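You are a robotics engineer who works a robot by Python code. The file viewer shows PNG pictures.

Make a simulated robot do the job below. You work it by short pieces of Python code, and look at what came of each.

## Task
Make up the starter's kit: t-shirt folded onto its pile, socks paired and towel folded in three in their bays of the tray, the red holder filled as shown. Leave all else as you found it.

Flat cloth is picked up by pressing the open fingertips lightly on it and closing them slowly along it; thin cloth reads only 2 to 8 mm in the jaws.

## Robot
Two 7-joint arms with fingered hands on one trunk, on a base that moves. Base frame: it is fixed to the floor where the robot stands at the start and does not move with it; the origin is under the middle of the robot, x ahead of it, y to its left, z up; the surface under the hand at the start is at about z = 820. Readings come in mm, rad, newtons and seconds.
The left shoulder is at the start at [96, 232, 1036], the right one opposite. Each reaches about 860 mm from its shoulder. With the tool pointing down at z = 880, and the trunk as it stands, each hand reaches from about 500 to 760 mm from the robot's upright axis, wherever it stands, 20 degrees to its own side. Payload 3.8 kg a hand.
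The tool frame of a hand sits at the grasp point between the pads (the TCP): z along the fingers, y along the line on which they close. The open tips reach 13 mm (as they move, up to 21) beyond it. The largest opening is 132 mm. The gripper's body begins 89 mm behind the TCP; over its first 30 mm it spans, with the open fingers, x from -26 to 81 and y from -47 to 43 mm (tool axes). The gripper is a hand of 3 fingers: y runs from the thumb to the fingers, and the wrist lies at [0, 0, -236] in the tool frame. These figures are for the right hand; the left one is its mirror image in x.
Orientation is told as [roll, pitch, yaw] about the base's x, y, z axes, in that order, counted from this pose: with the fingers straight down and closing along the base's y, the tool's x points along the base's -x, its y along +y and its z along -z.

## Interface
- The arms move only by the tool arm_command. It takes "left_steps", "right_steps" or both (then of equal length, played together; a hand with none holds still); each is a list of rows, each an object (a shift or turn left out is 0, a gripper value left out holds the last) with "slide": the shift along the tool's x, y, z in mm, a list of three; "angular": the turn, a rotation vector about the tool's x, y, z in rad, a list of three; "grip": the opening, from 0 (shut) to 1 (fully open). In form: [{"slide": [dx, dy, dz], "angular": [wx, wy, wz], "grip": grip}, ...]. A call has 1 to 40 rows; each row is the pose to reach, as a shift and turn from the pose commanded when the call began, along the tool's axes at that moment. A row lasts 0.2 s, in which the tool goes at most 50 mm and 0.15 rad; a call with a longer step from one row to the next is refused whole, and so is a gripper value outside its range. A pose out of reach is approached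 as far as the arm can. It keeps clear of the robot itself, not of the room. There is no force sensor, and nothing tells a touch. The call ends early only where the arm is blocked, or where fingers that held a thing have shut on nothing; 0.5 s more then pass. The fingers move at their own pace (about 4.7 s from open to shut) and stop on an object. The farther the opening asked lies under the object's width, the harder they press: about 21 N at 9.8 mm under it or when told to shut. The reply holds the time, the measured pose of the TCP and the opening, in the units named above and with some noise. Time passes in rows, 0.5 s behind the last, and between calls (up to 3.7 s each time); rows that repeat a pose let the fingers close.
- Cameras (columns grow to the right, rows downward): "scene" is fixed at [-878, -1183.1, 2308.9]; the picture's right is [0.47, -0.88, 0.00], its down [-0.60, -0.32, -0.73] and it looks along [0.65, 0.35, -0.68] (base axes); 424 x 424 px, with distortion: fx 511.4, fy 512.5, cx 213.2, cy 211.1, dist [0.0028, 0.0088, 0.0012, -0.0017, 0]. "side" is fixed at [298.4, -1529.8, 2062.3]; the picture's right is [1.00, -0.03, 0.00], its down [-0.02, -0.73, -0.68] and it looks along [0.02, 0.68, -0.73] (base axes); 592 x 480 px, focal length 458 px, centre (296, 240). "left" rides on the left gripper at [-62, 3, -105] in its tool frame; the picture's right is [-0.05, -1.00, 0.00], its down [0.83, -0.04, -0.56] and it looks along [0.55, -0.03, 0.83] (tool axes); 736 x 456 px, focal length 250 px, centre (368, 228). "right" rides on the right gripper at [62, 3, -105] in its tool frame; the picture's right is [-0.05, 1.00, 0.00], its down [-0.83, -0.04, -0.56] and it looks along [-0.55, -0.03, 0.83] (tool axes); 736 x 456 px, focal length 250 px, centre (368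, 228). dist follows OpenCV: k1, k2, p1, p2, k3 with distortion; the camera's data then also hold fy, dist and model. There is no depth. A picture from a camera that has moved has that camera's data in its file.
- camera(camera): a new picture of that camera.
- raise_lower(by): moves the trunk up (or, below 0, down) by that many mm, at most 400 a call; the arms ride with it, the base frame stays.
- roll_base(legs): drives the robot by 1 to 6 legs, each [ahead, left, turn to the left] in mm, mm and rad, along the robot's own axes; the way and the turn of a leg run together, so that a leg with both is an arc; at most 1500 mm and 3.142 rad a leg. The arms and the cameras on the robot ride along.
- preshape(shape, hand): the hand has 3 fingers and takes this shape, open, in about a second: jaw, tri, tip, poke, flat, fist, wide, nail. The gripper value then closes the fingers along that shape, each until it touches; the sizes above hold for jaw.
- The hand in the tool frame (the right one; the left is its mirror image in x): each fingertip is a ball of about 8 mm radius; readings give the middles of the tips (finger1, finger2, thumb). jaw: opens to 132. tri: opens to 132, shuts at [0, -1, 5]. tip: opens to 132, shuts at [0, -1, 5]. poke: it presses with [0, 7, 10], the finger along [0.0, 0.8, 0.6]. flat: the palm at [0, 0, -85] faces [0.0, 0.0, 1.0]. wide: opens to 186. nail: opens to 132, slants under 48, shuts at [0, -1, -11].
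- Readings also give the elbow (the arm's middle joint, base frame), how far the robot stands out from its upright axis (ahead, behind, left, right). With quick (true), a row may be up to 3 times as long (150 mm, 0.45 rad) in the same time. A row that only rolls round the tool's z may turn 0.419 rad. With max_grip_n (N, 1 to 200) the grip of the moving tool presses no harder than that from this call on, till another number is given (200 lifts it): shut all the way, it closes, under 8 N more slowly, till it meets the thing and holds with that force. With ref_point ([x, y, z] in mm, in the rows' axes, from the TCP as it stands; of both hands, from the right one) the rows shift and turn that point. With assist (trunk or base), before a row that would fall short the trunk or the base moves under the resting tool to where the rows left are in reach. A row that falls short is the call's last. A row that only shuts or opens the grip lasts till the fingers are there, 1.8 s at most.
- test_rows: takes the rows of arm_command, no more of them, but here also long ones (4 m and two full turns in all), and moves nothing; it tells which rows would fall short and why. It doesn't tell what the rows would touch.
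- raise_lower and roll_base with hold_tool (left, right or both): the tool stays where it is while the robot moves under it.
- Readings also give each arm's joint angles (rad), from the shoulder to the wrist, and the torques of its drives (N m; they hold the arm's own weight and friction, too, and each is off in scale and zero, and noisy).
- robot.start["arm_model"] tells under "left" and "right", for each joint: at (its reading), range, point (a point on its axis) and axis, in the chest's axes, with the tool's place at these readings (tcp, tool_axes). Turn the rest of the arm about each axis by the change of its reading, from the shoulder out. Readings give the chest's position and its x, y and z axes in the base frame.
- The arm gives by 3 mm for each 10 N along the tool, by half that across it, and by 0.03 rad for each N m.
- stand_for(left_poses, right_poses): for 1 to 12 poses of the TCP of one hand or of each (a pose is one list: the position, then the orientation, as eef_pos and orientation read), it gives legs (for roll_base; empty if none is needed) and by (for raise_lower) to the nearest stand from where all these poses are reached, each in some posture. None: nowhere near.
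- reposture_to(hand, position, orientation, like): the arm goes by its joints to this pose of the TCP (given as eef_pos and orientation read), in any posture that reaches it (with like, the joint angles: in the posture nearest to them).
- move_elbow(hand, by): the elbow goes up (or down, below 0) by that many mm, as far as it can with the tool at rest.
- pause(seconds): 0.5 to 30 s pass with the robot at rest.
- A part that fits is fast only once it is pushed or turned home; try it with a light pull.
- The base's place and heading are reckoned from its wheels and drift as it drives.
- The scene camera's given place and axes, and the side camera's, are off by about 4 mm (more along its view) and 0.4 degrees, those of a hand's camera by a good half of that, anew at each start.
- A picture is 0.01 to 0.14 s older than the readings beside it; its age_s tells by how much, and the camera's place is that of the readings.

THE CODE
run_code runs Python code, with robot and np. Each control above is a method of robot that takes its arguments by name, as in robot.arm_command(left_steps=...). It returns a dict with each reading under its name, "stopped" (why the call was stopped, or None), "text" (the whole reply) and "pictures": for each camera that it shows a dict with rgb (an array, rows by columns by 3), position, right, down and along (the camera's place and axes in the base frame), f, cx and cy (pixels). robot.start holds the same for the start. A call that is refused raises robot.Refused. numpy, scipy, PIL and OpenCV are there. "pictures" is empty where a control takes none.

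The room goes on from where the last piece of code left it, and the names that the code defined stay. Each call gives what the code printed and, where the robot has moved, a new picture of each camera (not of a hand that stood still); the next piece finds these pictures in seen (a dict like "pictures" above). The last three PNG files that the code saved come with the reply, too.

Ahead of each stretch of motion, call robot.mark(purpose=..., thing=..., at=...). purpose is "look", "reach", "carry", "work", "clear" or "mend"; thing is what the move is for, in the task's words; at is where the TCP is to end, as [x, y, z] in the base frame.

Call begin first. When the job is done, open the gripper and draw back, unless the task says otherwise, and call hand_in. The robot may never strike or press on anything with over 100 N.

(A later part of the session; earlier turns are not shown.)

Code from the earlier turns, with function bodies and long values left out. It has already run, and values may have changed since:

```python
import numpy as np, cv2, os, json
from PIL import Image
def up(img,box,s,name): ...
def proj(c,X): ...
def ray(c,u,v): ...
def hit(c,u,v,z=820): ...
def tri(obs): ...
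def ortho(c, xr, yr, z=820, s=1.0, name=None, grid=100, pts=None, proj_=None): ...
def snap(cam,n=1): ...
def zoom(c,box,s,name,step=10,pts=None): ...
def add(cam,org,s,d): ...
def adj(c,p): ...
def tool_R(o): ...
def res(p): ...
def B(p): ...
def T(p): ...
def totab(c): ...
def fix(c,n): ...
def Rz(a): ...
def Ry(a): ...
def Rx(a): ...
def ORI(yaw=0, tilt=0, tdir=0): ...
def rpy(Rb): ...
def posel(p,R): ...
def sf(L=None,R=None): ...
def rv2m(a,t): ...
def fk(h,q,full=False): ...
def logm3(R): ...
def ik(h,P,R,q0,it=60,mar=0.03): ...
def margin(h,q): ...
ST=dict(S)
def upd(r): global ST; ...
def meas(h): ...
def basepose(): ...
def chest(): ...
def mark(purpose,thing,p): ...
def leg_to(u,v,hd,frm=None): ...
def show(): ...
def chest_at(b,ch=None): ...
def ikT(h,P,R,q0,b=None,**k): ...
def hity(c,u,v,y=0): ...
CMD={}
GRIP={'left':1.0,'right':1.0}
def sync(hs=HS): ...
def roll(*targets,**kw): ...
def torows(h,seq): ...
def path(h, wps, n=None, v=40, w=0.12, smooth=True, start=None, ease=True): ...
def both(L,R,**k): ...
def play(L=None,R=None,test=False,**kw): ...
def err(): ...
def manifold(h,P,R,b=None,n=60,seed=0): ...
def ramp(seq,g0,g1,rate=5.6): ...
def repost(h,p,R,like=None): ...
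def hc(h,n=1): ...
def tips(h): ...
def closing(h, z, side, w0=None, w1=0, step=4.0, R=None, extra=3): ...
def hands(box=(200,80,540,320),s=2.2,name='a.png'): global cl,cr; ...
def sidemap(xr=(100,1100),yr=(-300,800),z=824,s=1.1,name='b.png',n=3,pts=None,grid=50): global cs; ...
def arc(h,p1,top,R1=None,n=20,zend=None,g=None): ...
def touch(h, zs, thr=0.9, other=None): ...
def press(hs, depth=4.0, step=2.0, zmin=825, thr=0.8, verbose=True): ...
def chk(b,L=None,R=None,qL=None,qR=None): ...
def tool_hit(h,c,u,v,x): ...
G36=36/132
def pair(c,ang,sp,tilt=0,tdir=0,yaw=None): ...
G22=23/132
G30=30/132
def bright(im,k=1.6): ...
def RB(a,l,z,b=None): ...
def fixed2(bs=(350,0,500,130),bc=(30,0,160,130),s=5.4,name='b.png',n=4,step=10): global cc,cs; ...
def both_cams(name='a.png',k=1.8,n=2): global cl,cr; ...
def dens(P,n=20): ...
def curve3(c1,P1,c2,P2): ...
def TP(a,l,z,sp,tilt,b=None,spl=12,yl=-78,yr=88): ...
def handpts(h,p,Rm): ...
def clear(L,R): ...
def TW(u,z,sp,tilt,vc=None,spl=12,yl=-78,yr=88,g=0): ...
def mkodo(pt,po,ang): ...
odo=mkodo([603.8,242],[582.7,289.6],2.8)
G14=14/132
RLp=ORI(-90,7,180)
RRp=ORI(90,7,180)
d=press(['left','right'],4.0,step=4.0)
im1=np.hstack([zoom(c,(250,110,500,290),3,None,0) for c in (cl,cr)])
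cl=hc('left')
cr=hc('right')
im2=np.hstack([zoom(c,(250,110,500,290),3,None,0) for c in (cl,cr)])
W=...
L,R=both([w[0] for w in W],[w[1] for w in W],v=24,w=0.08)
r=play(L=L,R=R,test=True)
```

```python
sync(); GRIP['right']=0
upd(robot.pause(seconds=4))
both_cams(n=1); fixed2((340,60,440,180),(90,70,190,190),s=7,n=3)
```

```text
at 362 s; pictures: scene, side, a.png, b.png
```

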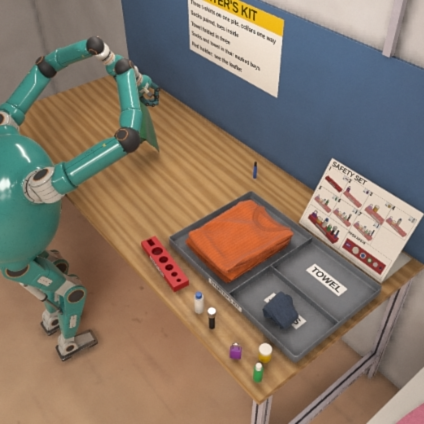

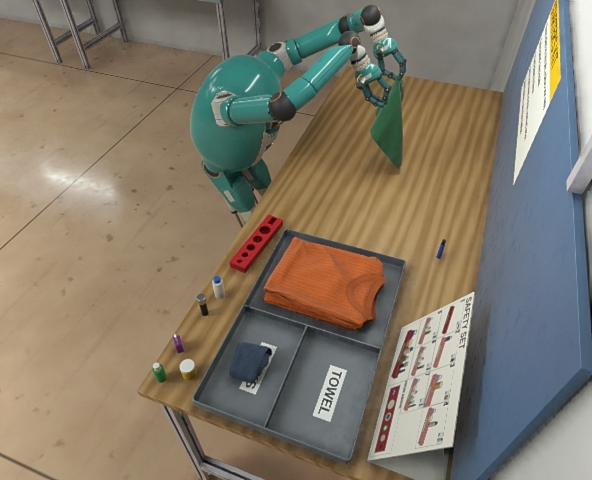

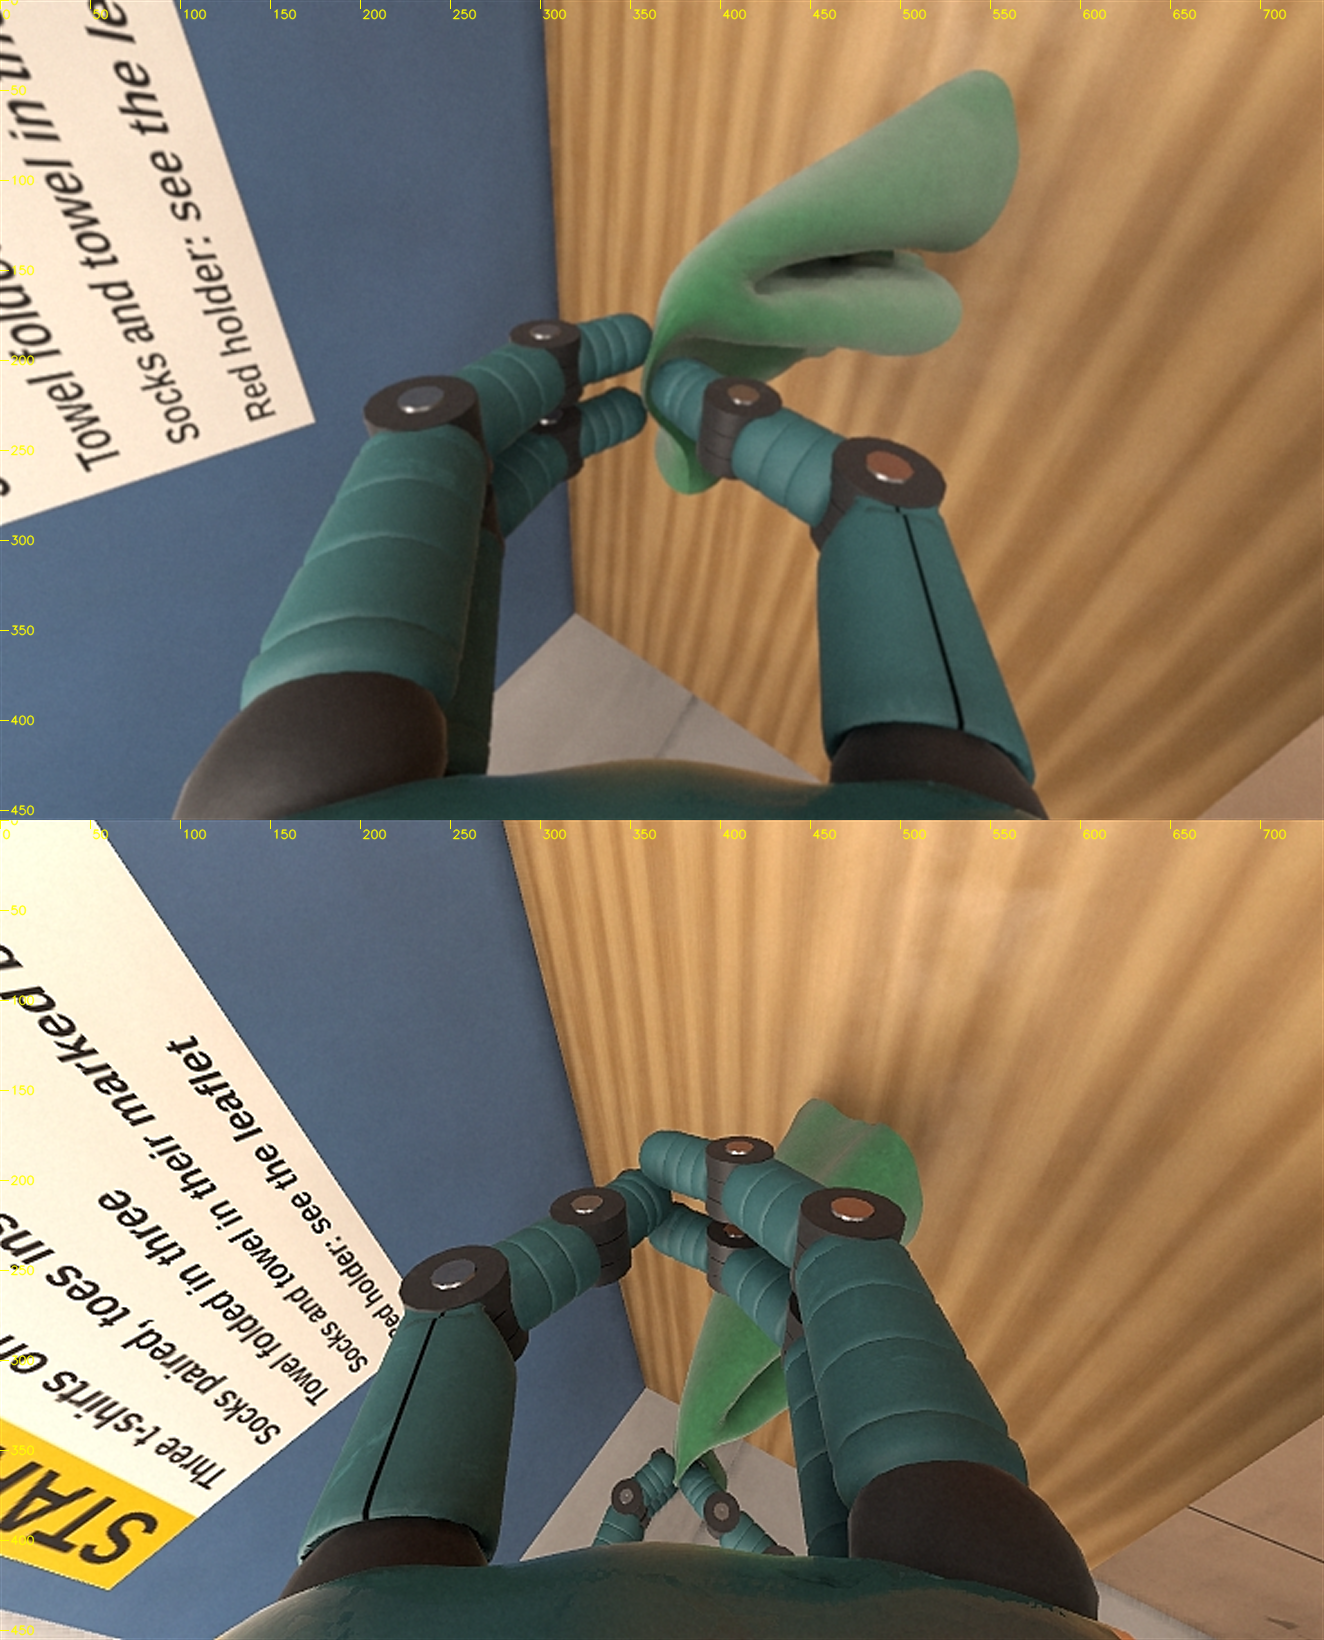

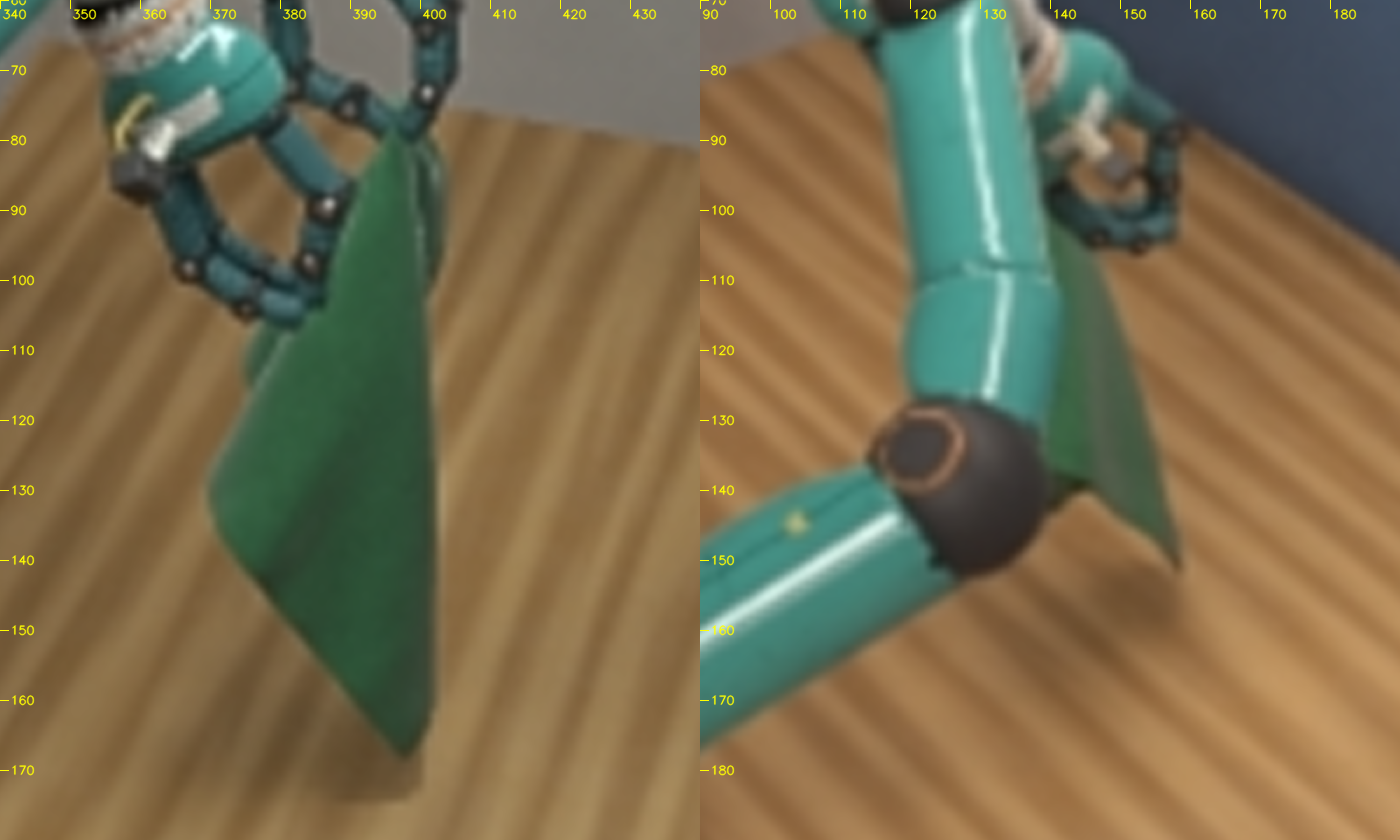

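```python
cl=hc('left',1);cr=hc('right',1); cs=fix(snap('side',2),'side'); cc=fix(snap('scene',2),'scene')
zoom(cl,(340,20,600,280),4.5,'a.png',10)
Image.fromarray(np.hstack([zoom(cs,(355,70,415,180),9,None,5),zoom(cc,(125,85,175,170),9,None,5)[:990].tolist() and np.pad(zoom(cc,(125,85,175,170),9,None,5),((0,225),(0,0),(0,0)))])).save('b.png')
zoom(cr,(400,130,540,270),6,'c.png',10)
print('left tips',tips('left'),'right tips',tips('right'))
print('R tips by fixed',tri([(odo(cs),383,104),(odo(cc),156,102)]))
```

```text
left tips [[ 619.91586711  380.09016033 1229.40824936]
 [ 620.81248597  403.72163474 1226.69541105]
 [ 604.47989858  391.906575   1220.87811336]] right tips [[ 609.38331067  200.42128242 1217.67298271]
 [ 608.77823671  224.07538859 1220.25312749]
 [ 615.73236564  212.33622171 1225.45332479]]
R tips by fixed (array([ 610.41044829,  208.4364069 , 1211.9354458 ]), array([0.7, 0.7]))
at 364 s; pictures: a.png, b.png, c.png
```

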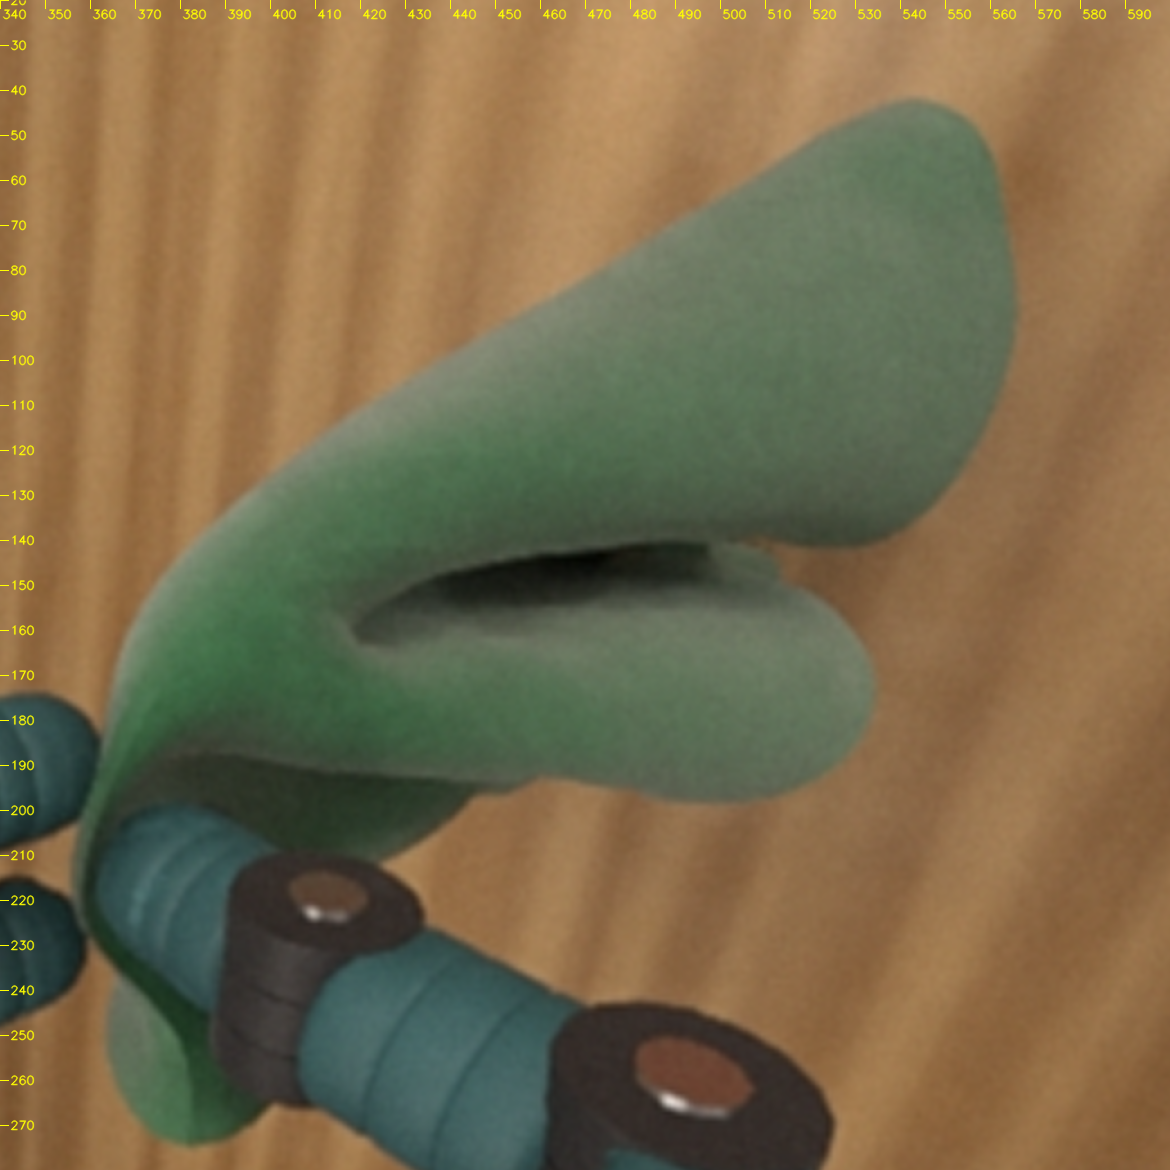

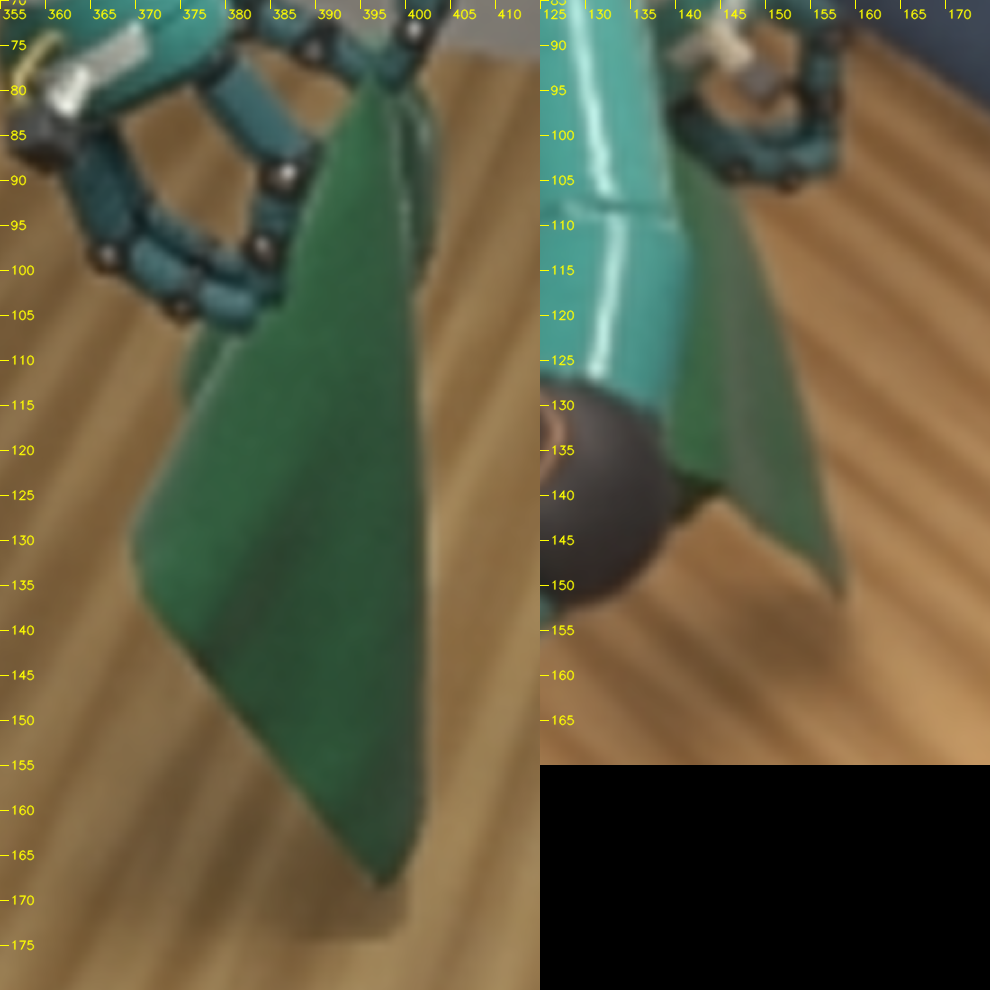

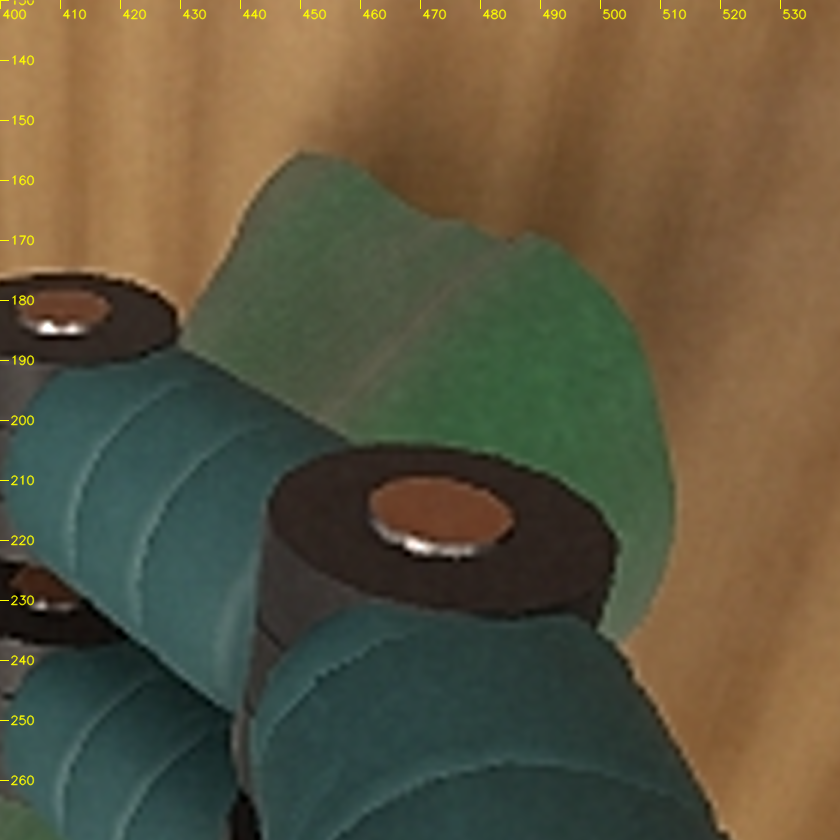

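```python
P0=np.array([612,392,1224.])
X,e=tri([(odo(cs),396,168.5),(odo(cc),158.7,152.5)]);print('bottom',X,e,np.linalg.norm(X-P0),proj(cr,X),proj(cl,X))
e1=curve3(odo(cs),[(392,163),(388,157.5),(384,152),(380,146.5),(376,142),(372,138),(369.5,135)],cr,[(449,155),(458,158),(468,166),(485,171),(489,169),(500,177),(508,192),(512,212),(509,228),(503,237)])
print(np.round(np.linalg.norm(e1-P0,axis=1)))
e2=curve3(cl,[(535,44),(543,42),(556,48),(562,62),(566,90),(561,112),(550,128),(530,141)],cr,[(468,166),(485,171),(489,169),(500,177),(508,192),(512,212),(509,228),(503,237),(490,255),(475,270)])
print(np.round(np.linalg.norm(e2-P0,axis=1)))
```

```text
bottom [675.48722747 346.56935116 847.49773941] [1.1 1.1] 384.5107594570632 [457.78372823 155.42646743] [464.74653857 107.79165818]
(392, 163) [465.  163.6] [654.5 349.2 869.6] 0.0
(388, 157.5) [471.4 167. ] [635.9 338.2 900.3] 0.1
(384, 152) [478.2 169. ] [618.7 323.2 933.4] 0.1
(380, 146.5) [504.8 234.3] [559.2 516.  817.7] 0.0
(376, 142) [497.2 175. ] [585.  299.1 988.6] 0.1
(372, 138) [508. 192.] [565.5 314.9 993.1] 4.8
(369.5, 135) [508. 192.] [ 560.9  299.5 1016.8] 12.0
[359. 329. 299. 428. 254. 248. 233.]
(535, 44) [495.6 173.8] [ 584.8  288.2 1008. ] 0.1
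(543, 42) [500.4 177.8] [ 578.1  288.1 1015.4] 0.2
(556, 48) [484.8 260.2] [ 560.9  310.1 1127.5] 0.2
(562, 62) [496.5 246. ] [ 556.7  313.  1100.9] 0.0
(566, 90) [509. 228.] [ 550.7  324.9 1052.3] 3.8
(561, 112) [509. 228.] [ 549.4  339.9 1031.9] 6.8
(550, 128) [509. 228.] [ 551.2  354.1 1012.5] 3.9
(530, 141) [493.9 249.6] [ 560.1  364.5 1048.3] 0.1
[241. 235. 137. 156. 194. 209. 223. 185.]
at 364 s; pictures: none, as the robot has not moved
```

```python
GRIP['left']=0
Lw=[((575,300,1226),ORI(-90,30,-10),0),((555,285,1205),ORI(-90,28,-10),0),((525,330,1160),ORI(-88,24,-10),0),((480,440,1075),ORI(-85,18,-10),0)]
Rw=[((590,90,1190),ORI(80,28,10),G14),((575,60,1130),ORI(65,20,10),G22),((570,90,1060),ORI(50,10,10),G30),((570,170,985),ORI(35,0,10),G36)]
n=30
L=path('left',Lw,n); R=path('right',Rw,n)
print(clear(L,R)); r=play(L=L,R=R,test=True)
assert 'every row' in r['text'] and clear(L,R).min()>30
mark('mend','towel',Rw[-1][0])
play(L=L,R=R); show(); print(ST['left_fingertips'])
both_cams(); fixed2((310,70,430,200),(80,90,190,220),s=6)
```

```text
[ 64.  68.  72.  76.  80.  83.  86.  88.  90.  89.  90.  96. 105. 116.
 127. 137. 144. 148. 152. 156. 160. 164. 166. 167. 167. 166. 165. 164.
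 163. 163.]
TEST 30 rows: every row is in reach
left fingertips at the last pose, as now bent (base frame): [[619.0, 207.0, 1075.0], [628.0, 229.0, 1074.0], [607.0, 223.0, 1072.0]]
right fingertips at the last pose, as now bent (base frame): [[579.0, -62.0, 980.0], [602.0, -56.0, 980.0], [593.0, -68.0, 982.0]]
t 372.6 base [ -5.3 292.5   0. ] stopped None
  left [ 479.8  440.1 1074.8] z [ 0.31 -0.06 -0.95] y [0.95 0.1  0.3 ] w 8.3 q [ 1.95  1.19 -1.02  2.   -1.49  1.66 -1.78]
  right [569.7 170.2 985. ] z [ 0. -0. -1.] y [-0.57  0.82 -0.  ] w 32.8 q [ 1.92  0.85 -1.21  1.35 -1.48  1.7   1.89]
[[-12.1, 10.6, 3.5], [11.7, 10.5, 3.9], [0.0, -6.6, 0.6]]
at 373 s; pictures: scene, right, left, side, a.png, b.png
```

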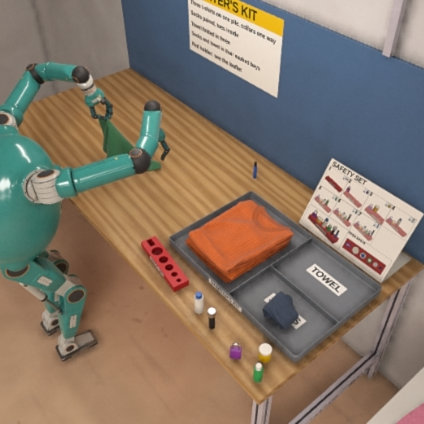

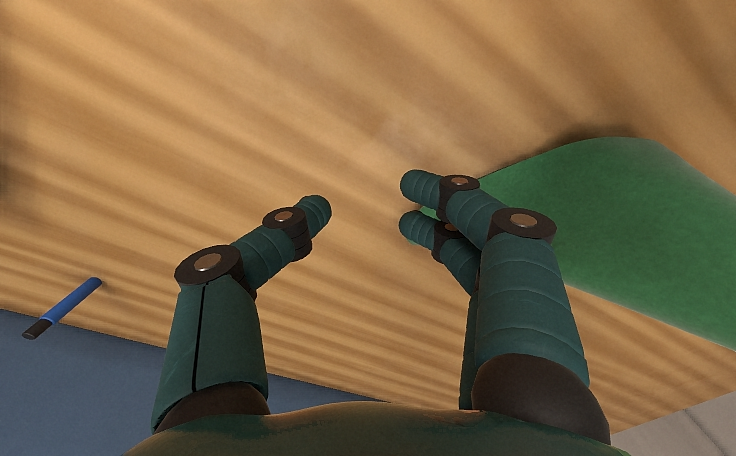

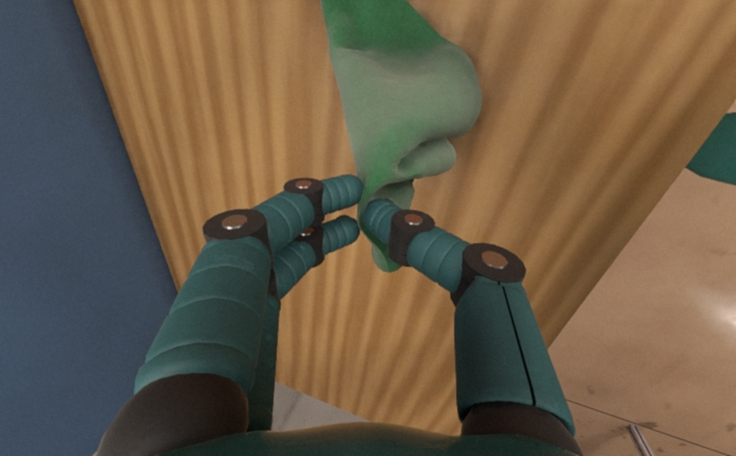

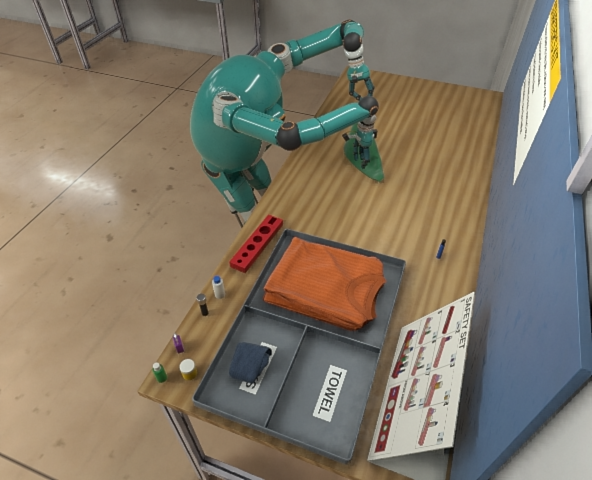

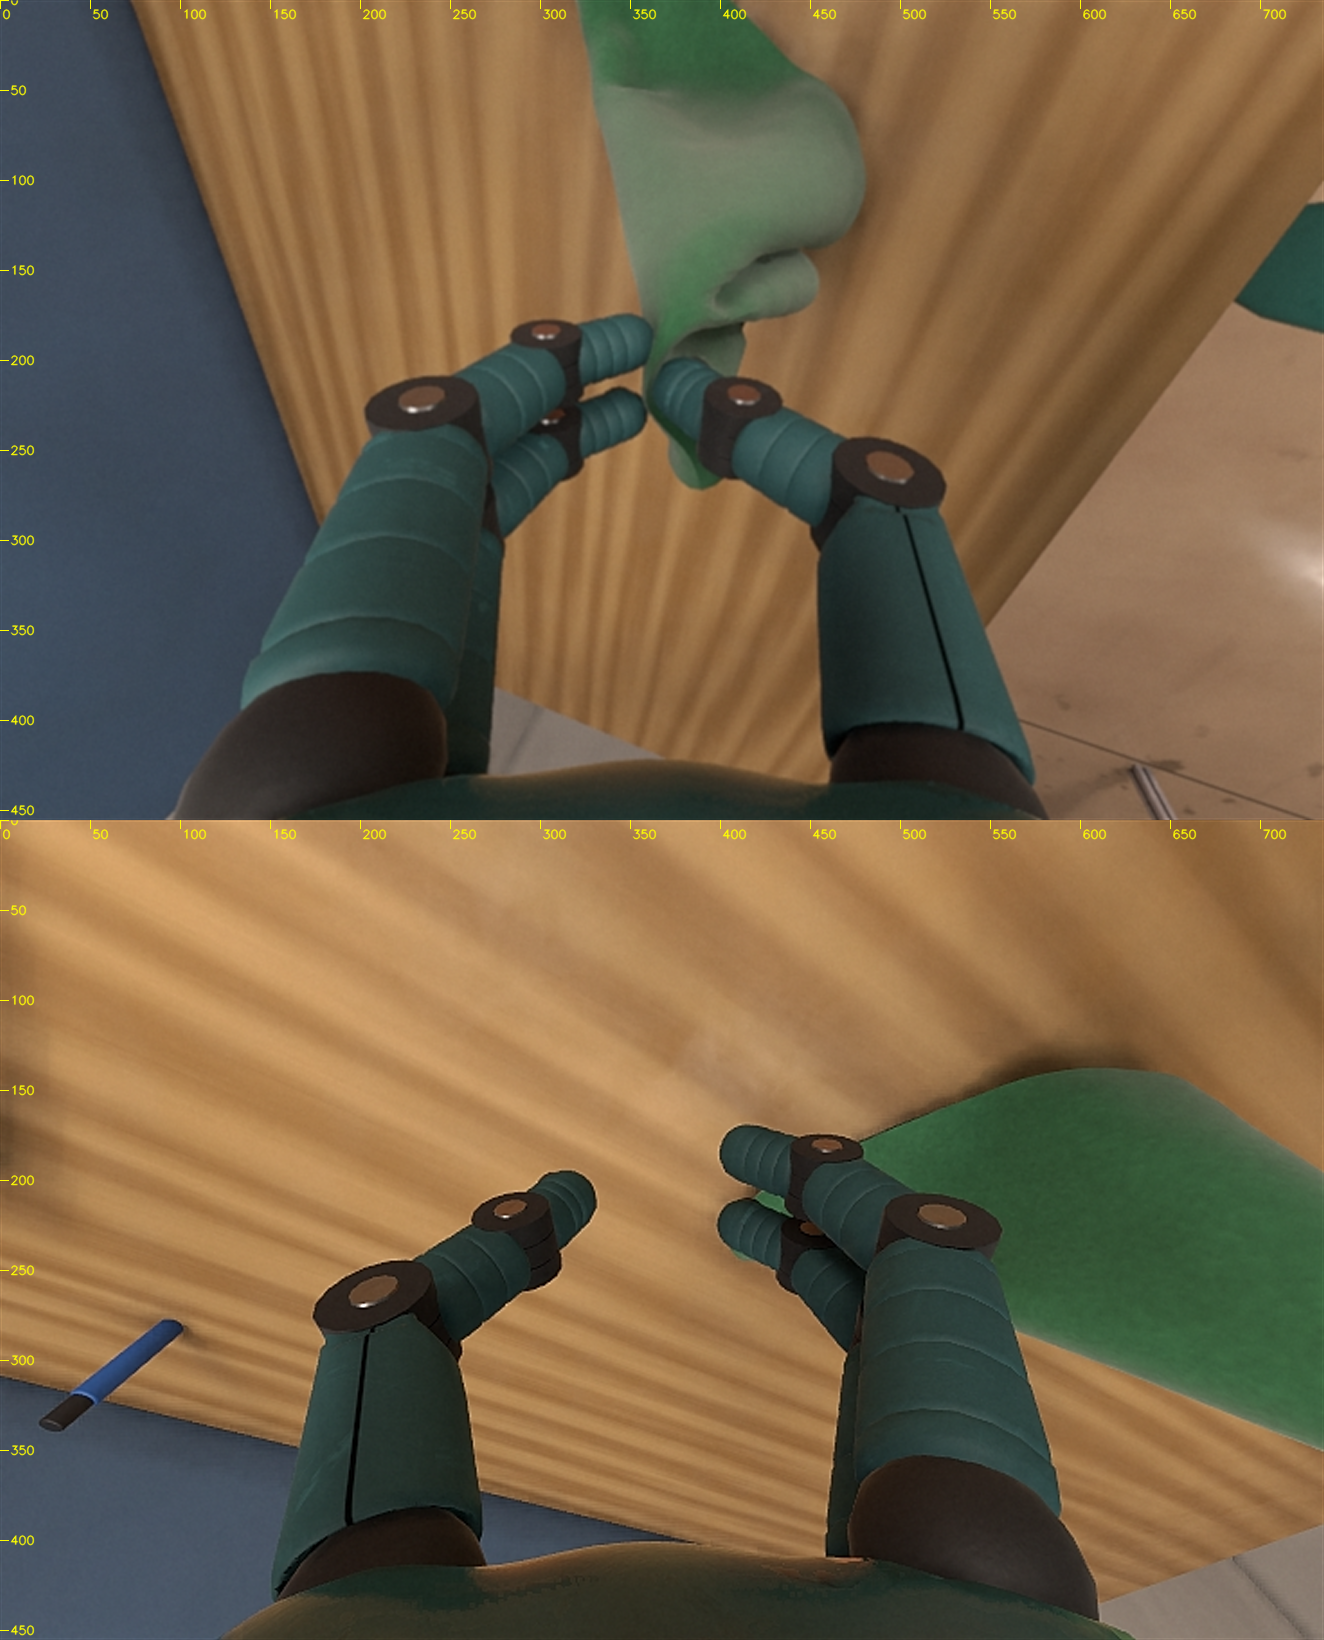

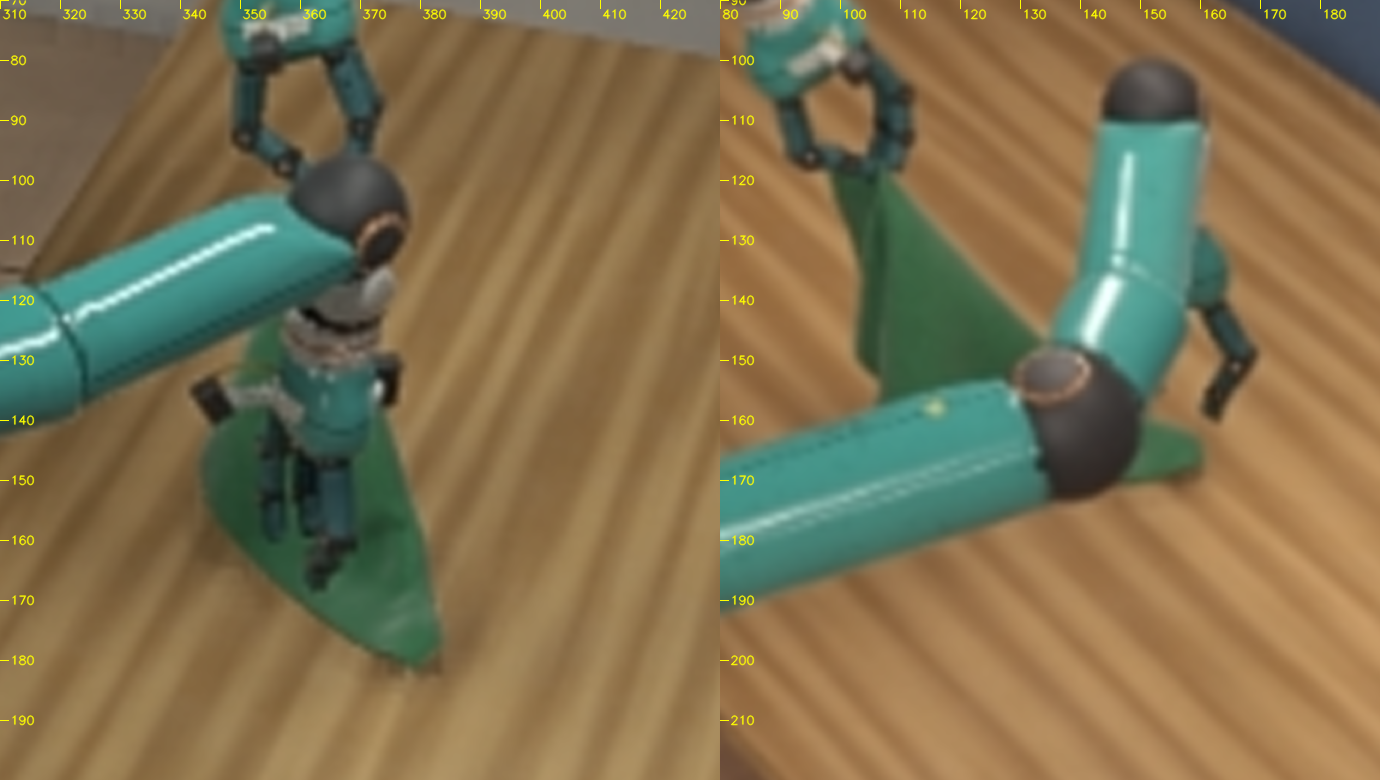

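```python
cr=hc('right',3); cs=fix(snap('side',8),'side'); cc=fix(snap('scene',8),'scene')
Image.fromarray(np.hstack([ortho(odo(cs),(480,700),(180,400),z=828,s=3,grid=20),ortho(cr,(480,700),(180,400),z=828,s=3,grid=20)])).save('a.png')
Image.fromarray(np.hstack([zoom(cs,(360,155,395,190),18,None,5),zoom(cc,(135,148,170,183),18,None,5)])).save('b.png')
print(hit(odo(cs),380,181,828),hit(odo(cs),383.5,177,832),hit(odo(cc),160,167.5,828),hit(odo(cc),159.5,163,832))
```

```text
[632.19036618 265.97161371 828.        ] [639.14303862 292.15187272 832.        ] [629.7498103  263.90394694 828.        ] [643.76694247 290.1694677  832.        ]
at 373 s; pictures: a.png, b.png
```

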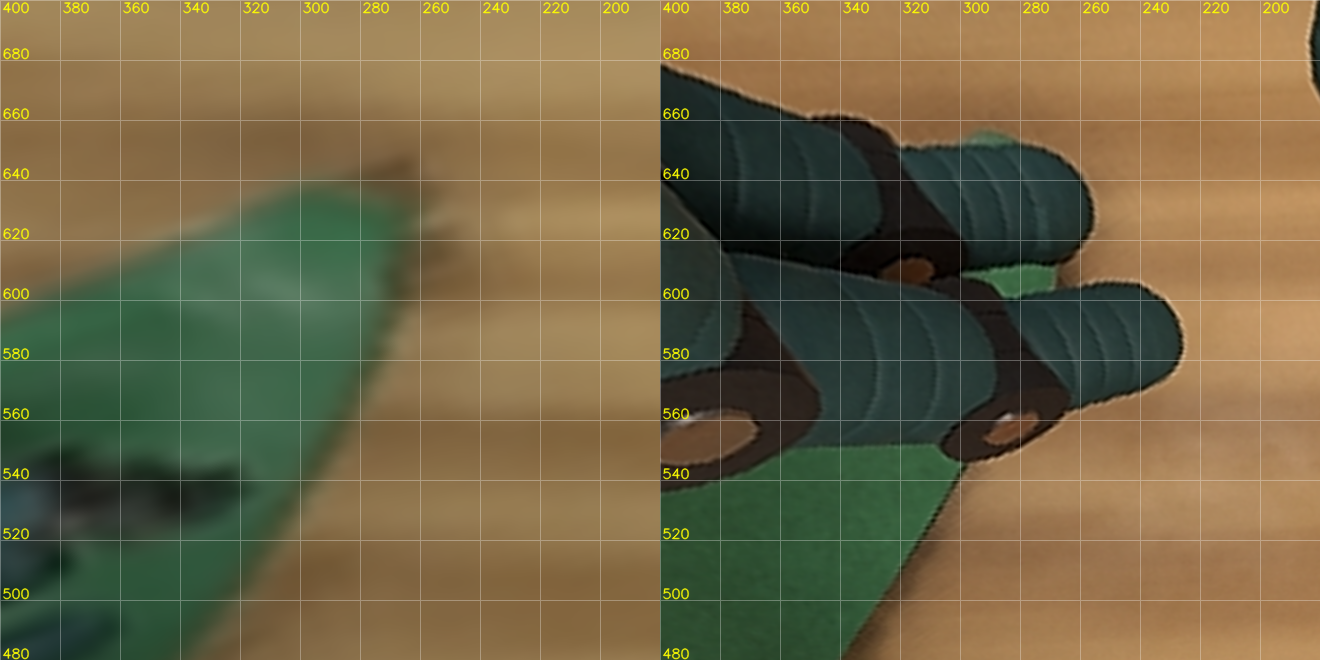

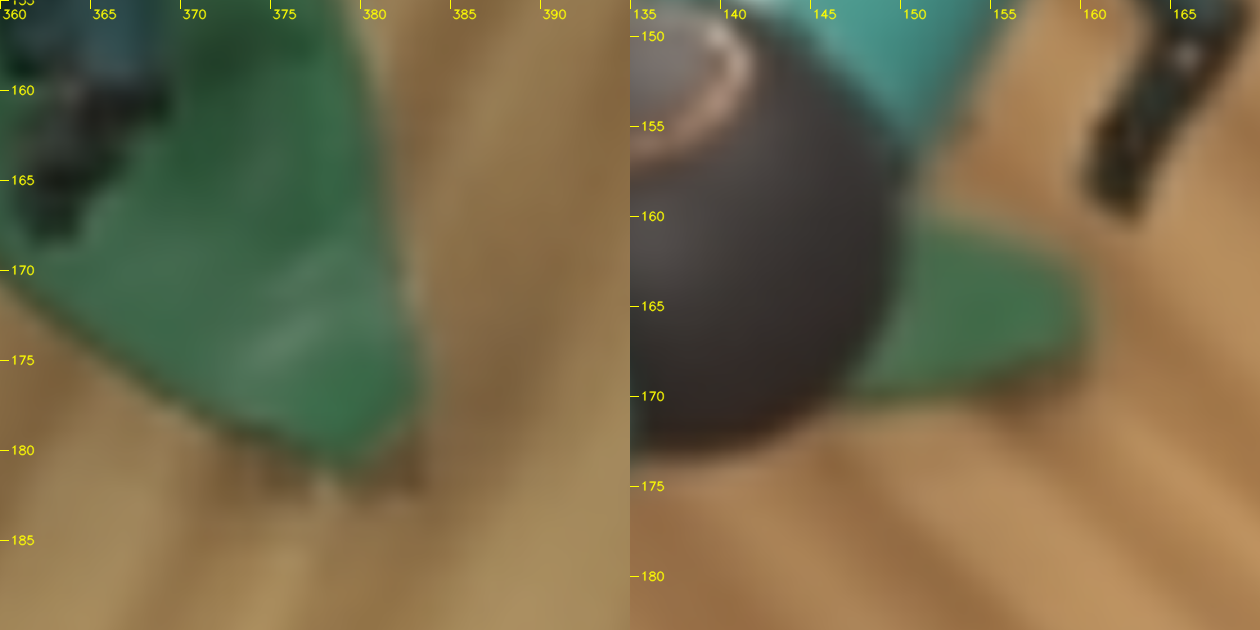

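```python
RG=ORI(62,0,0)
R=path('right',[((610,278,905),RG,G36)],v=24,w=0.1)
r=play(R=R,test=True); print(clear([CMD['left']]*len(R),R))
assert 'every row' in r['text']
mark('reach','towel',(610,282,838))
play(R=R); show()
cr=hc('right',3); zoom(cr,(240,60,560,300),4,'a.png',20)
ortho(cr,(520,700),(220,400),z=829,s=5,name='b.png',grid=20)
```

```text
TEST 8 rows: every row is in reach
right fingertips at the last pose, as now bent (base frame): [[644.0, 34.0, 899.0], [663.0, 48.0, 899.0], [687.0, 1.0, 901.0]]
[157. 147. 137. 129. 123. 120. 119. 119.]
t 375.0 base [ -5.2 292.4   0. ] stopped None
  left [ 479.9  439.6 1074.9] z [ 0.31 -0.06 -0.95] y [0.95 0.1  0.3 ] w 8.3 q [ 1.95  1.19 -1.02  2.   -1.49  1.66 -1.78]
  right [610.7 277.4 905.2] z [ 0.  0. -1.] y [-0.88  0.47 -0.  ] w 32.8 q [ 1.9   0.45 -1.28  0.89 -1.58  1.58  1.34]
at 375 s; pictures: scene, right, side, a.png, b.png
```

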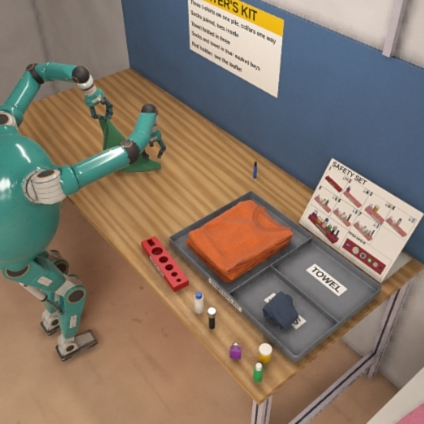

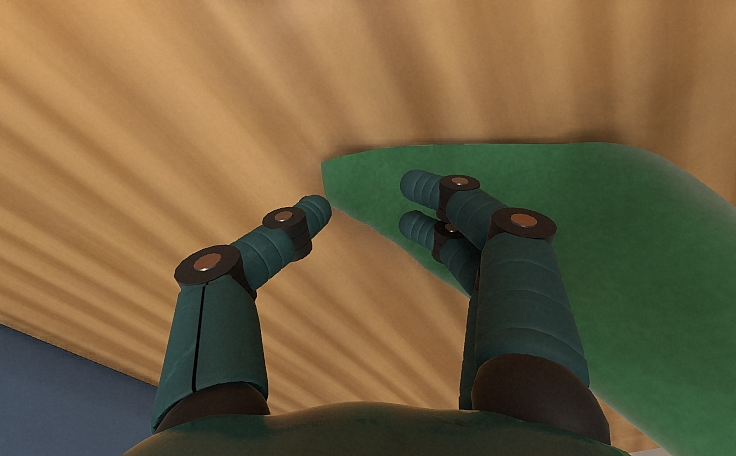

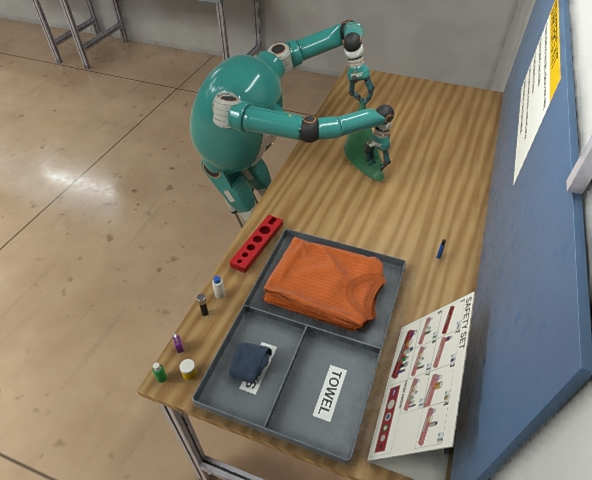

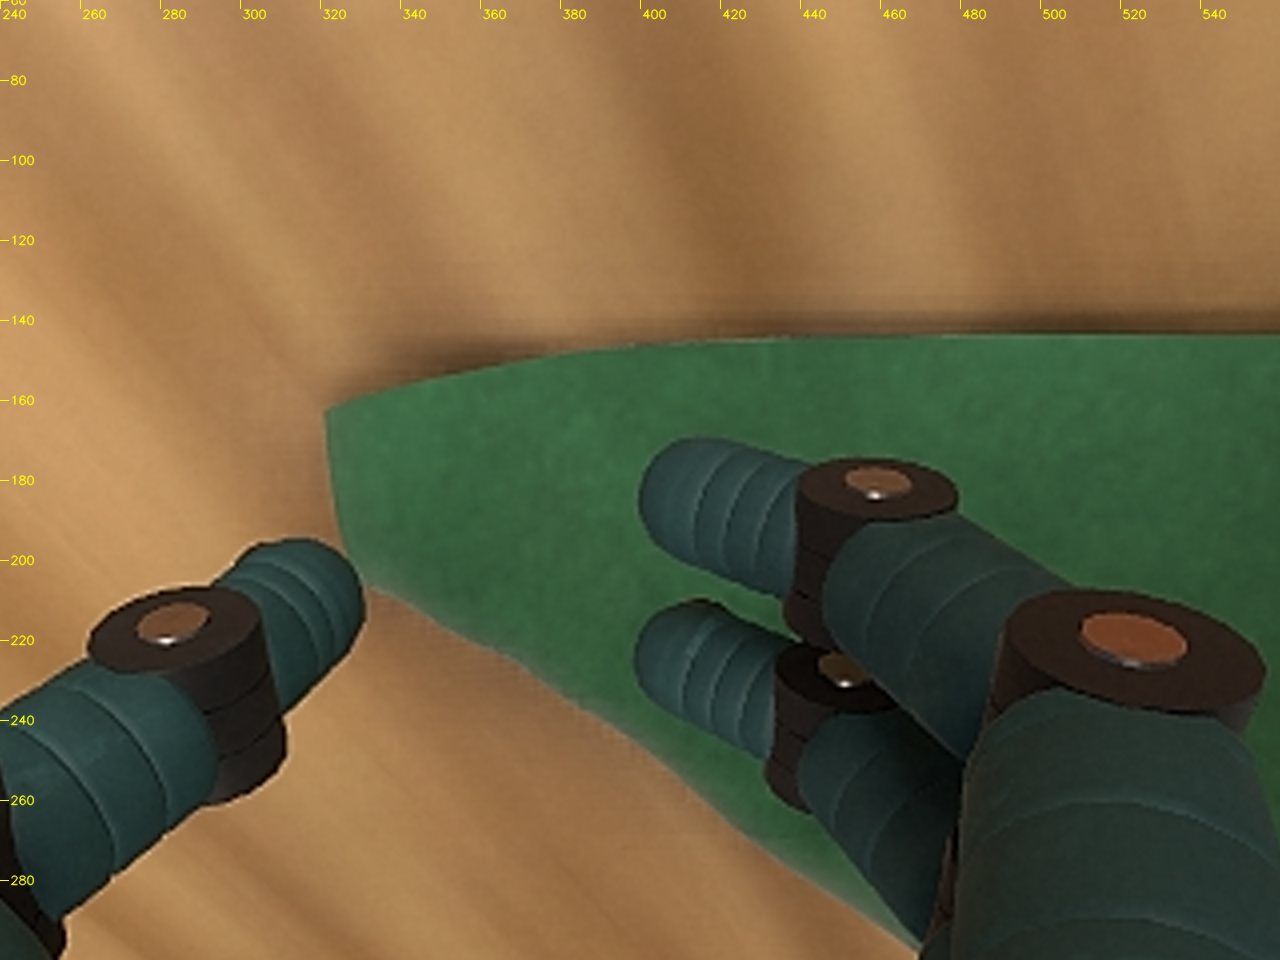

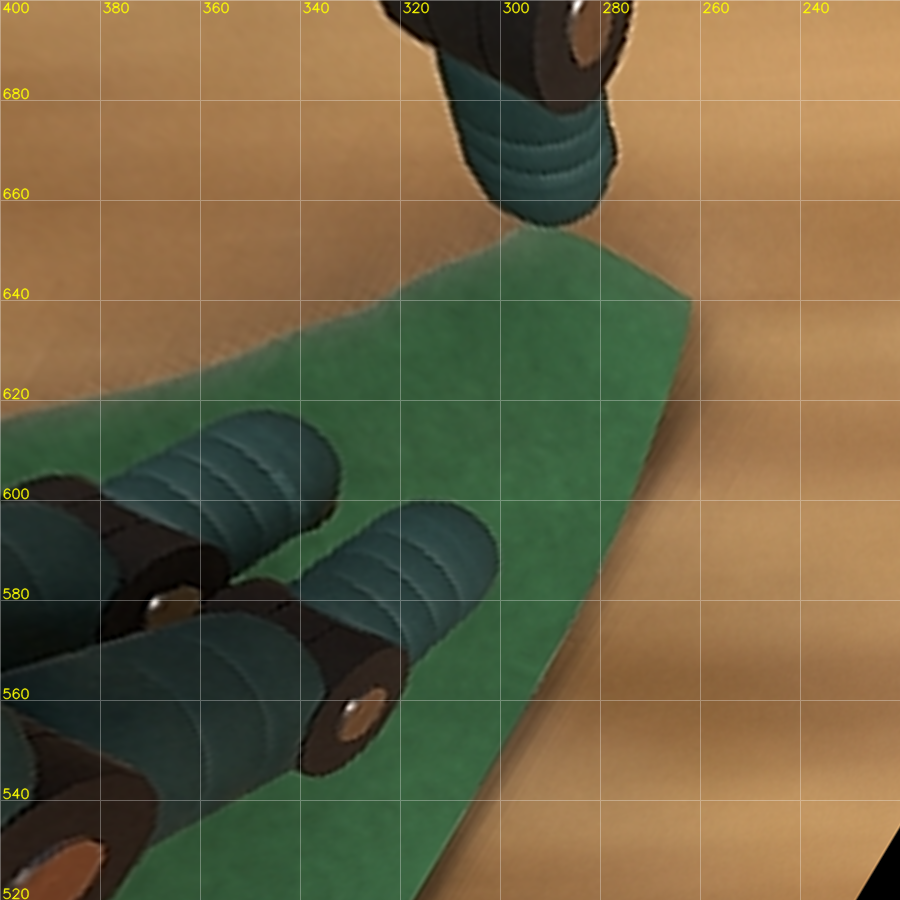

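```python
RG=ORI(70,0,0)
play(R=path('right',[((609.5,286.5,844),RG,38/132)],v=18))
d=press(['right'],4.5,step=4.0); print(d)
cr=hc('right'); im1=zoom(cr,(250,100,500,300),3,None,0)
play(R=closing('right',CMD['right'][0][2],0,step=3.0)); show(); print(ST['right_fingertips'])
cr=hc('right'); im2=zoom(cr,(250,100,500,300),3,None,0)
Image.fromarray(np.hstack([im1,im2])).save('a.png')
```

```text
right 840.0 e 3.1
   right 838.6 e 4.5
{'right': np.float64(843.0999999999999)}
t 381.5 base [ -5.2 292.4   0. ] stopped None
  left [ 479.5  439.8 1075. ] z [ 0.31 -0.06 -0.95] y [0.95 0.1  0.3 ] w 8.3 q [ 1.95  1.19 -1.02  2.   -1.49  1.66 -1.78]
  right [609.5 286.6 841.6] z [-0.  0. -1.] y [-0.94  0.34  0.  ] w 10.4 q [ 1.82  0.38 -1.31  0.82 -1.61  1.48  1.18]
[[12.5, 8.0, 3.2], [-12.6, 9.6, 3.0], [0.2, -6.6, 1.2]]
at 382 s; pictures: scene, right, side, a.png
```

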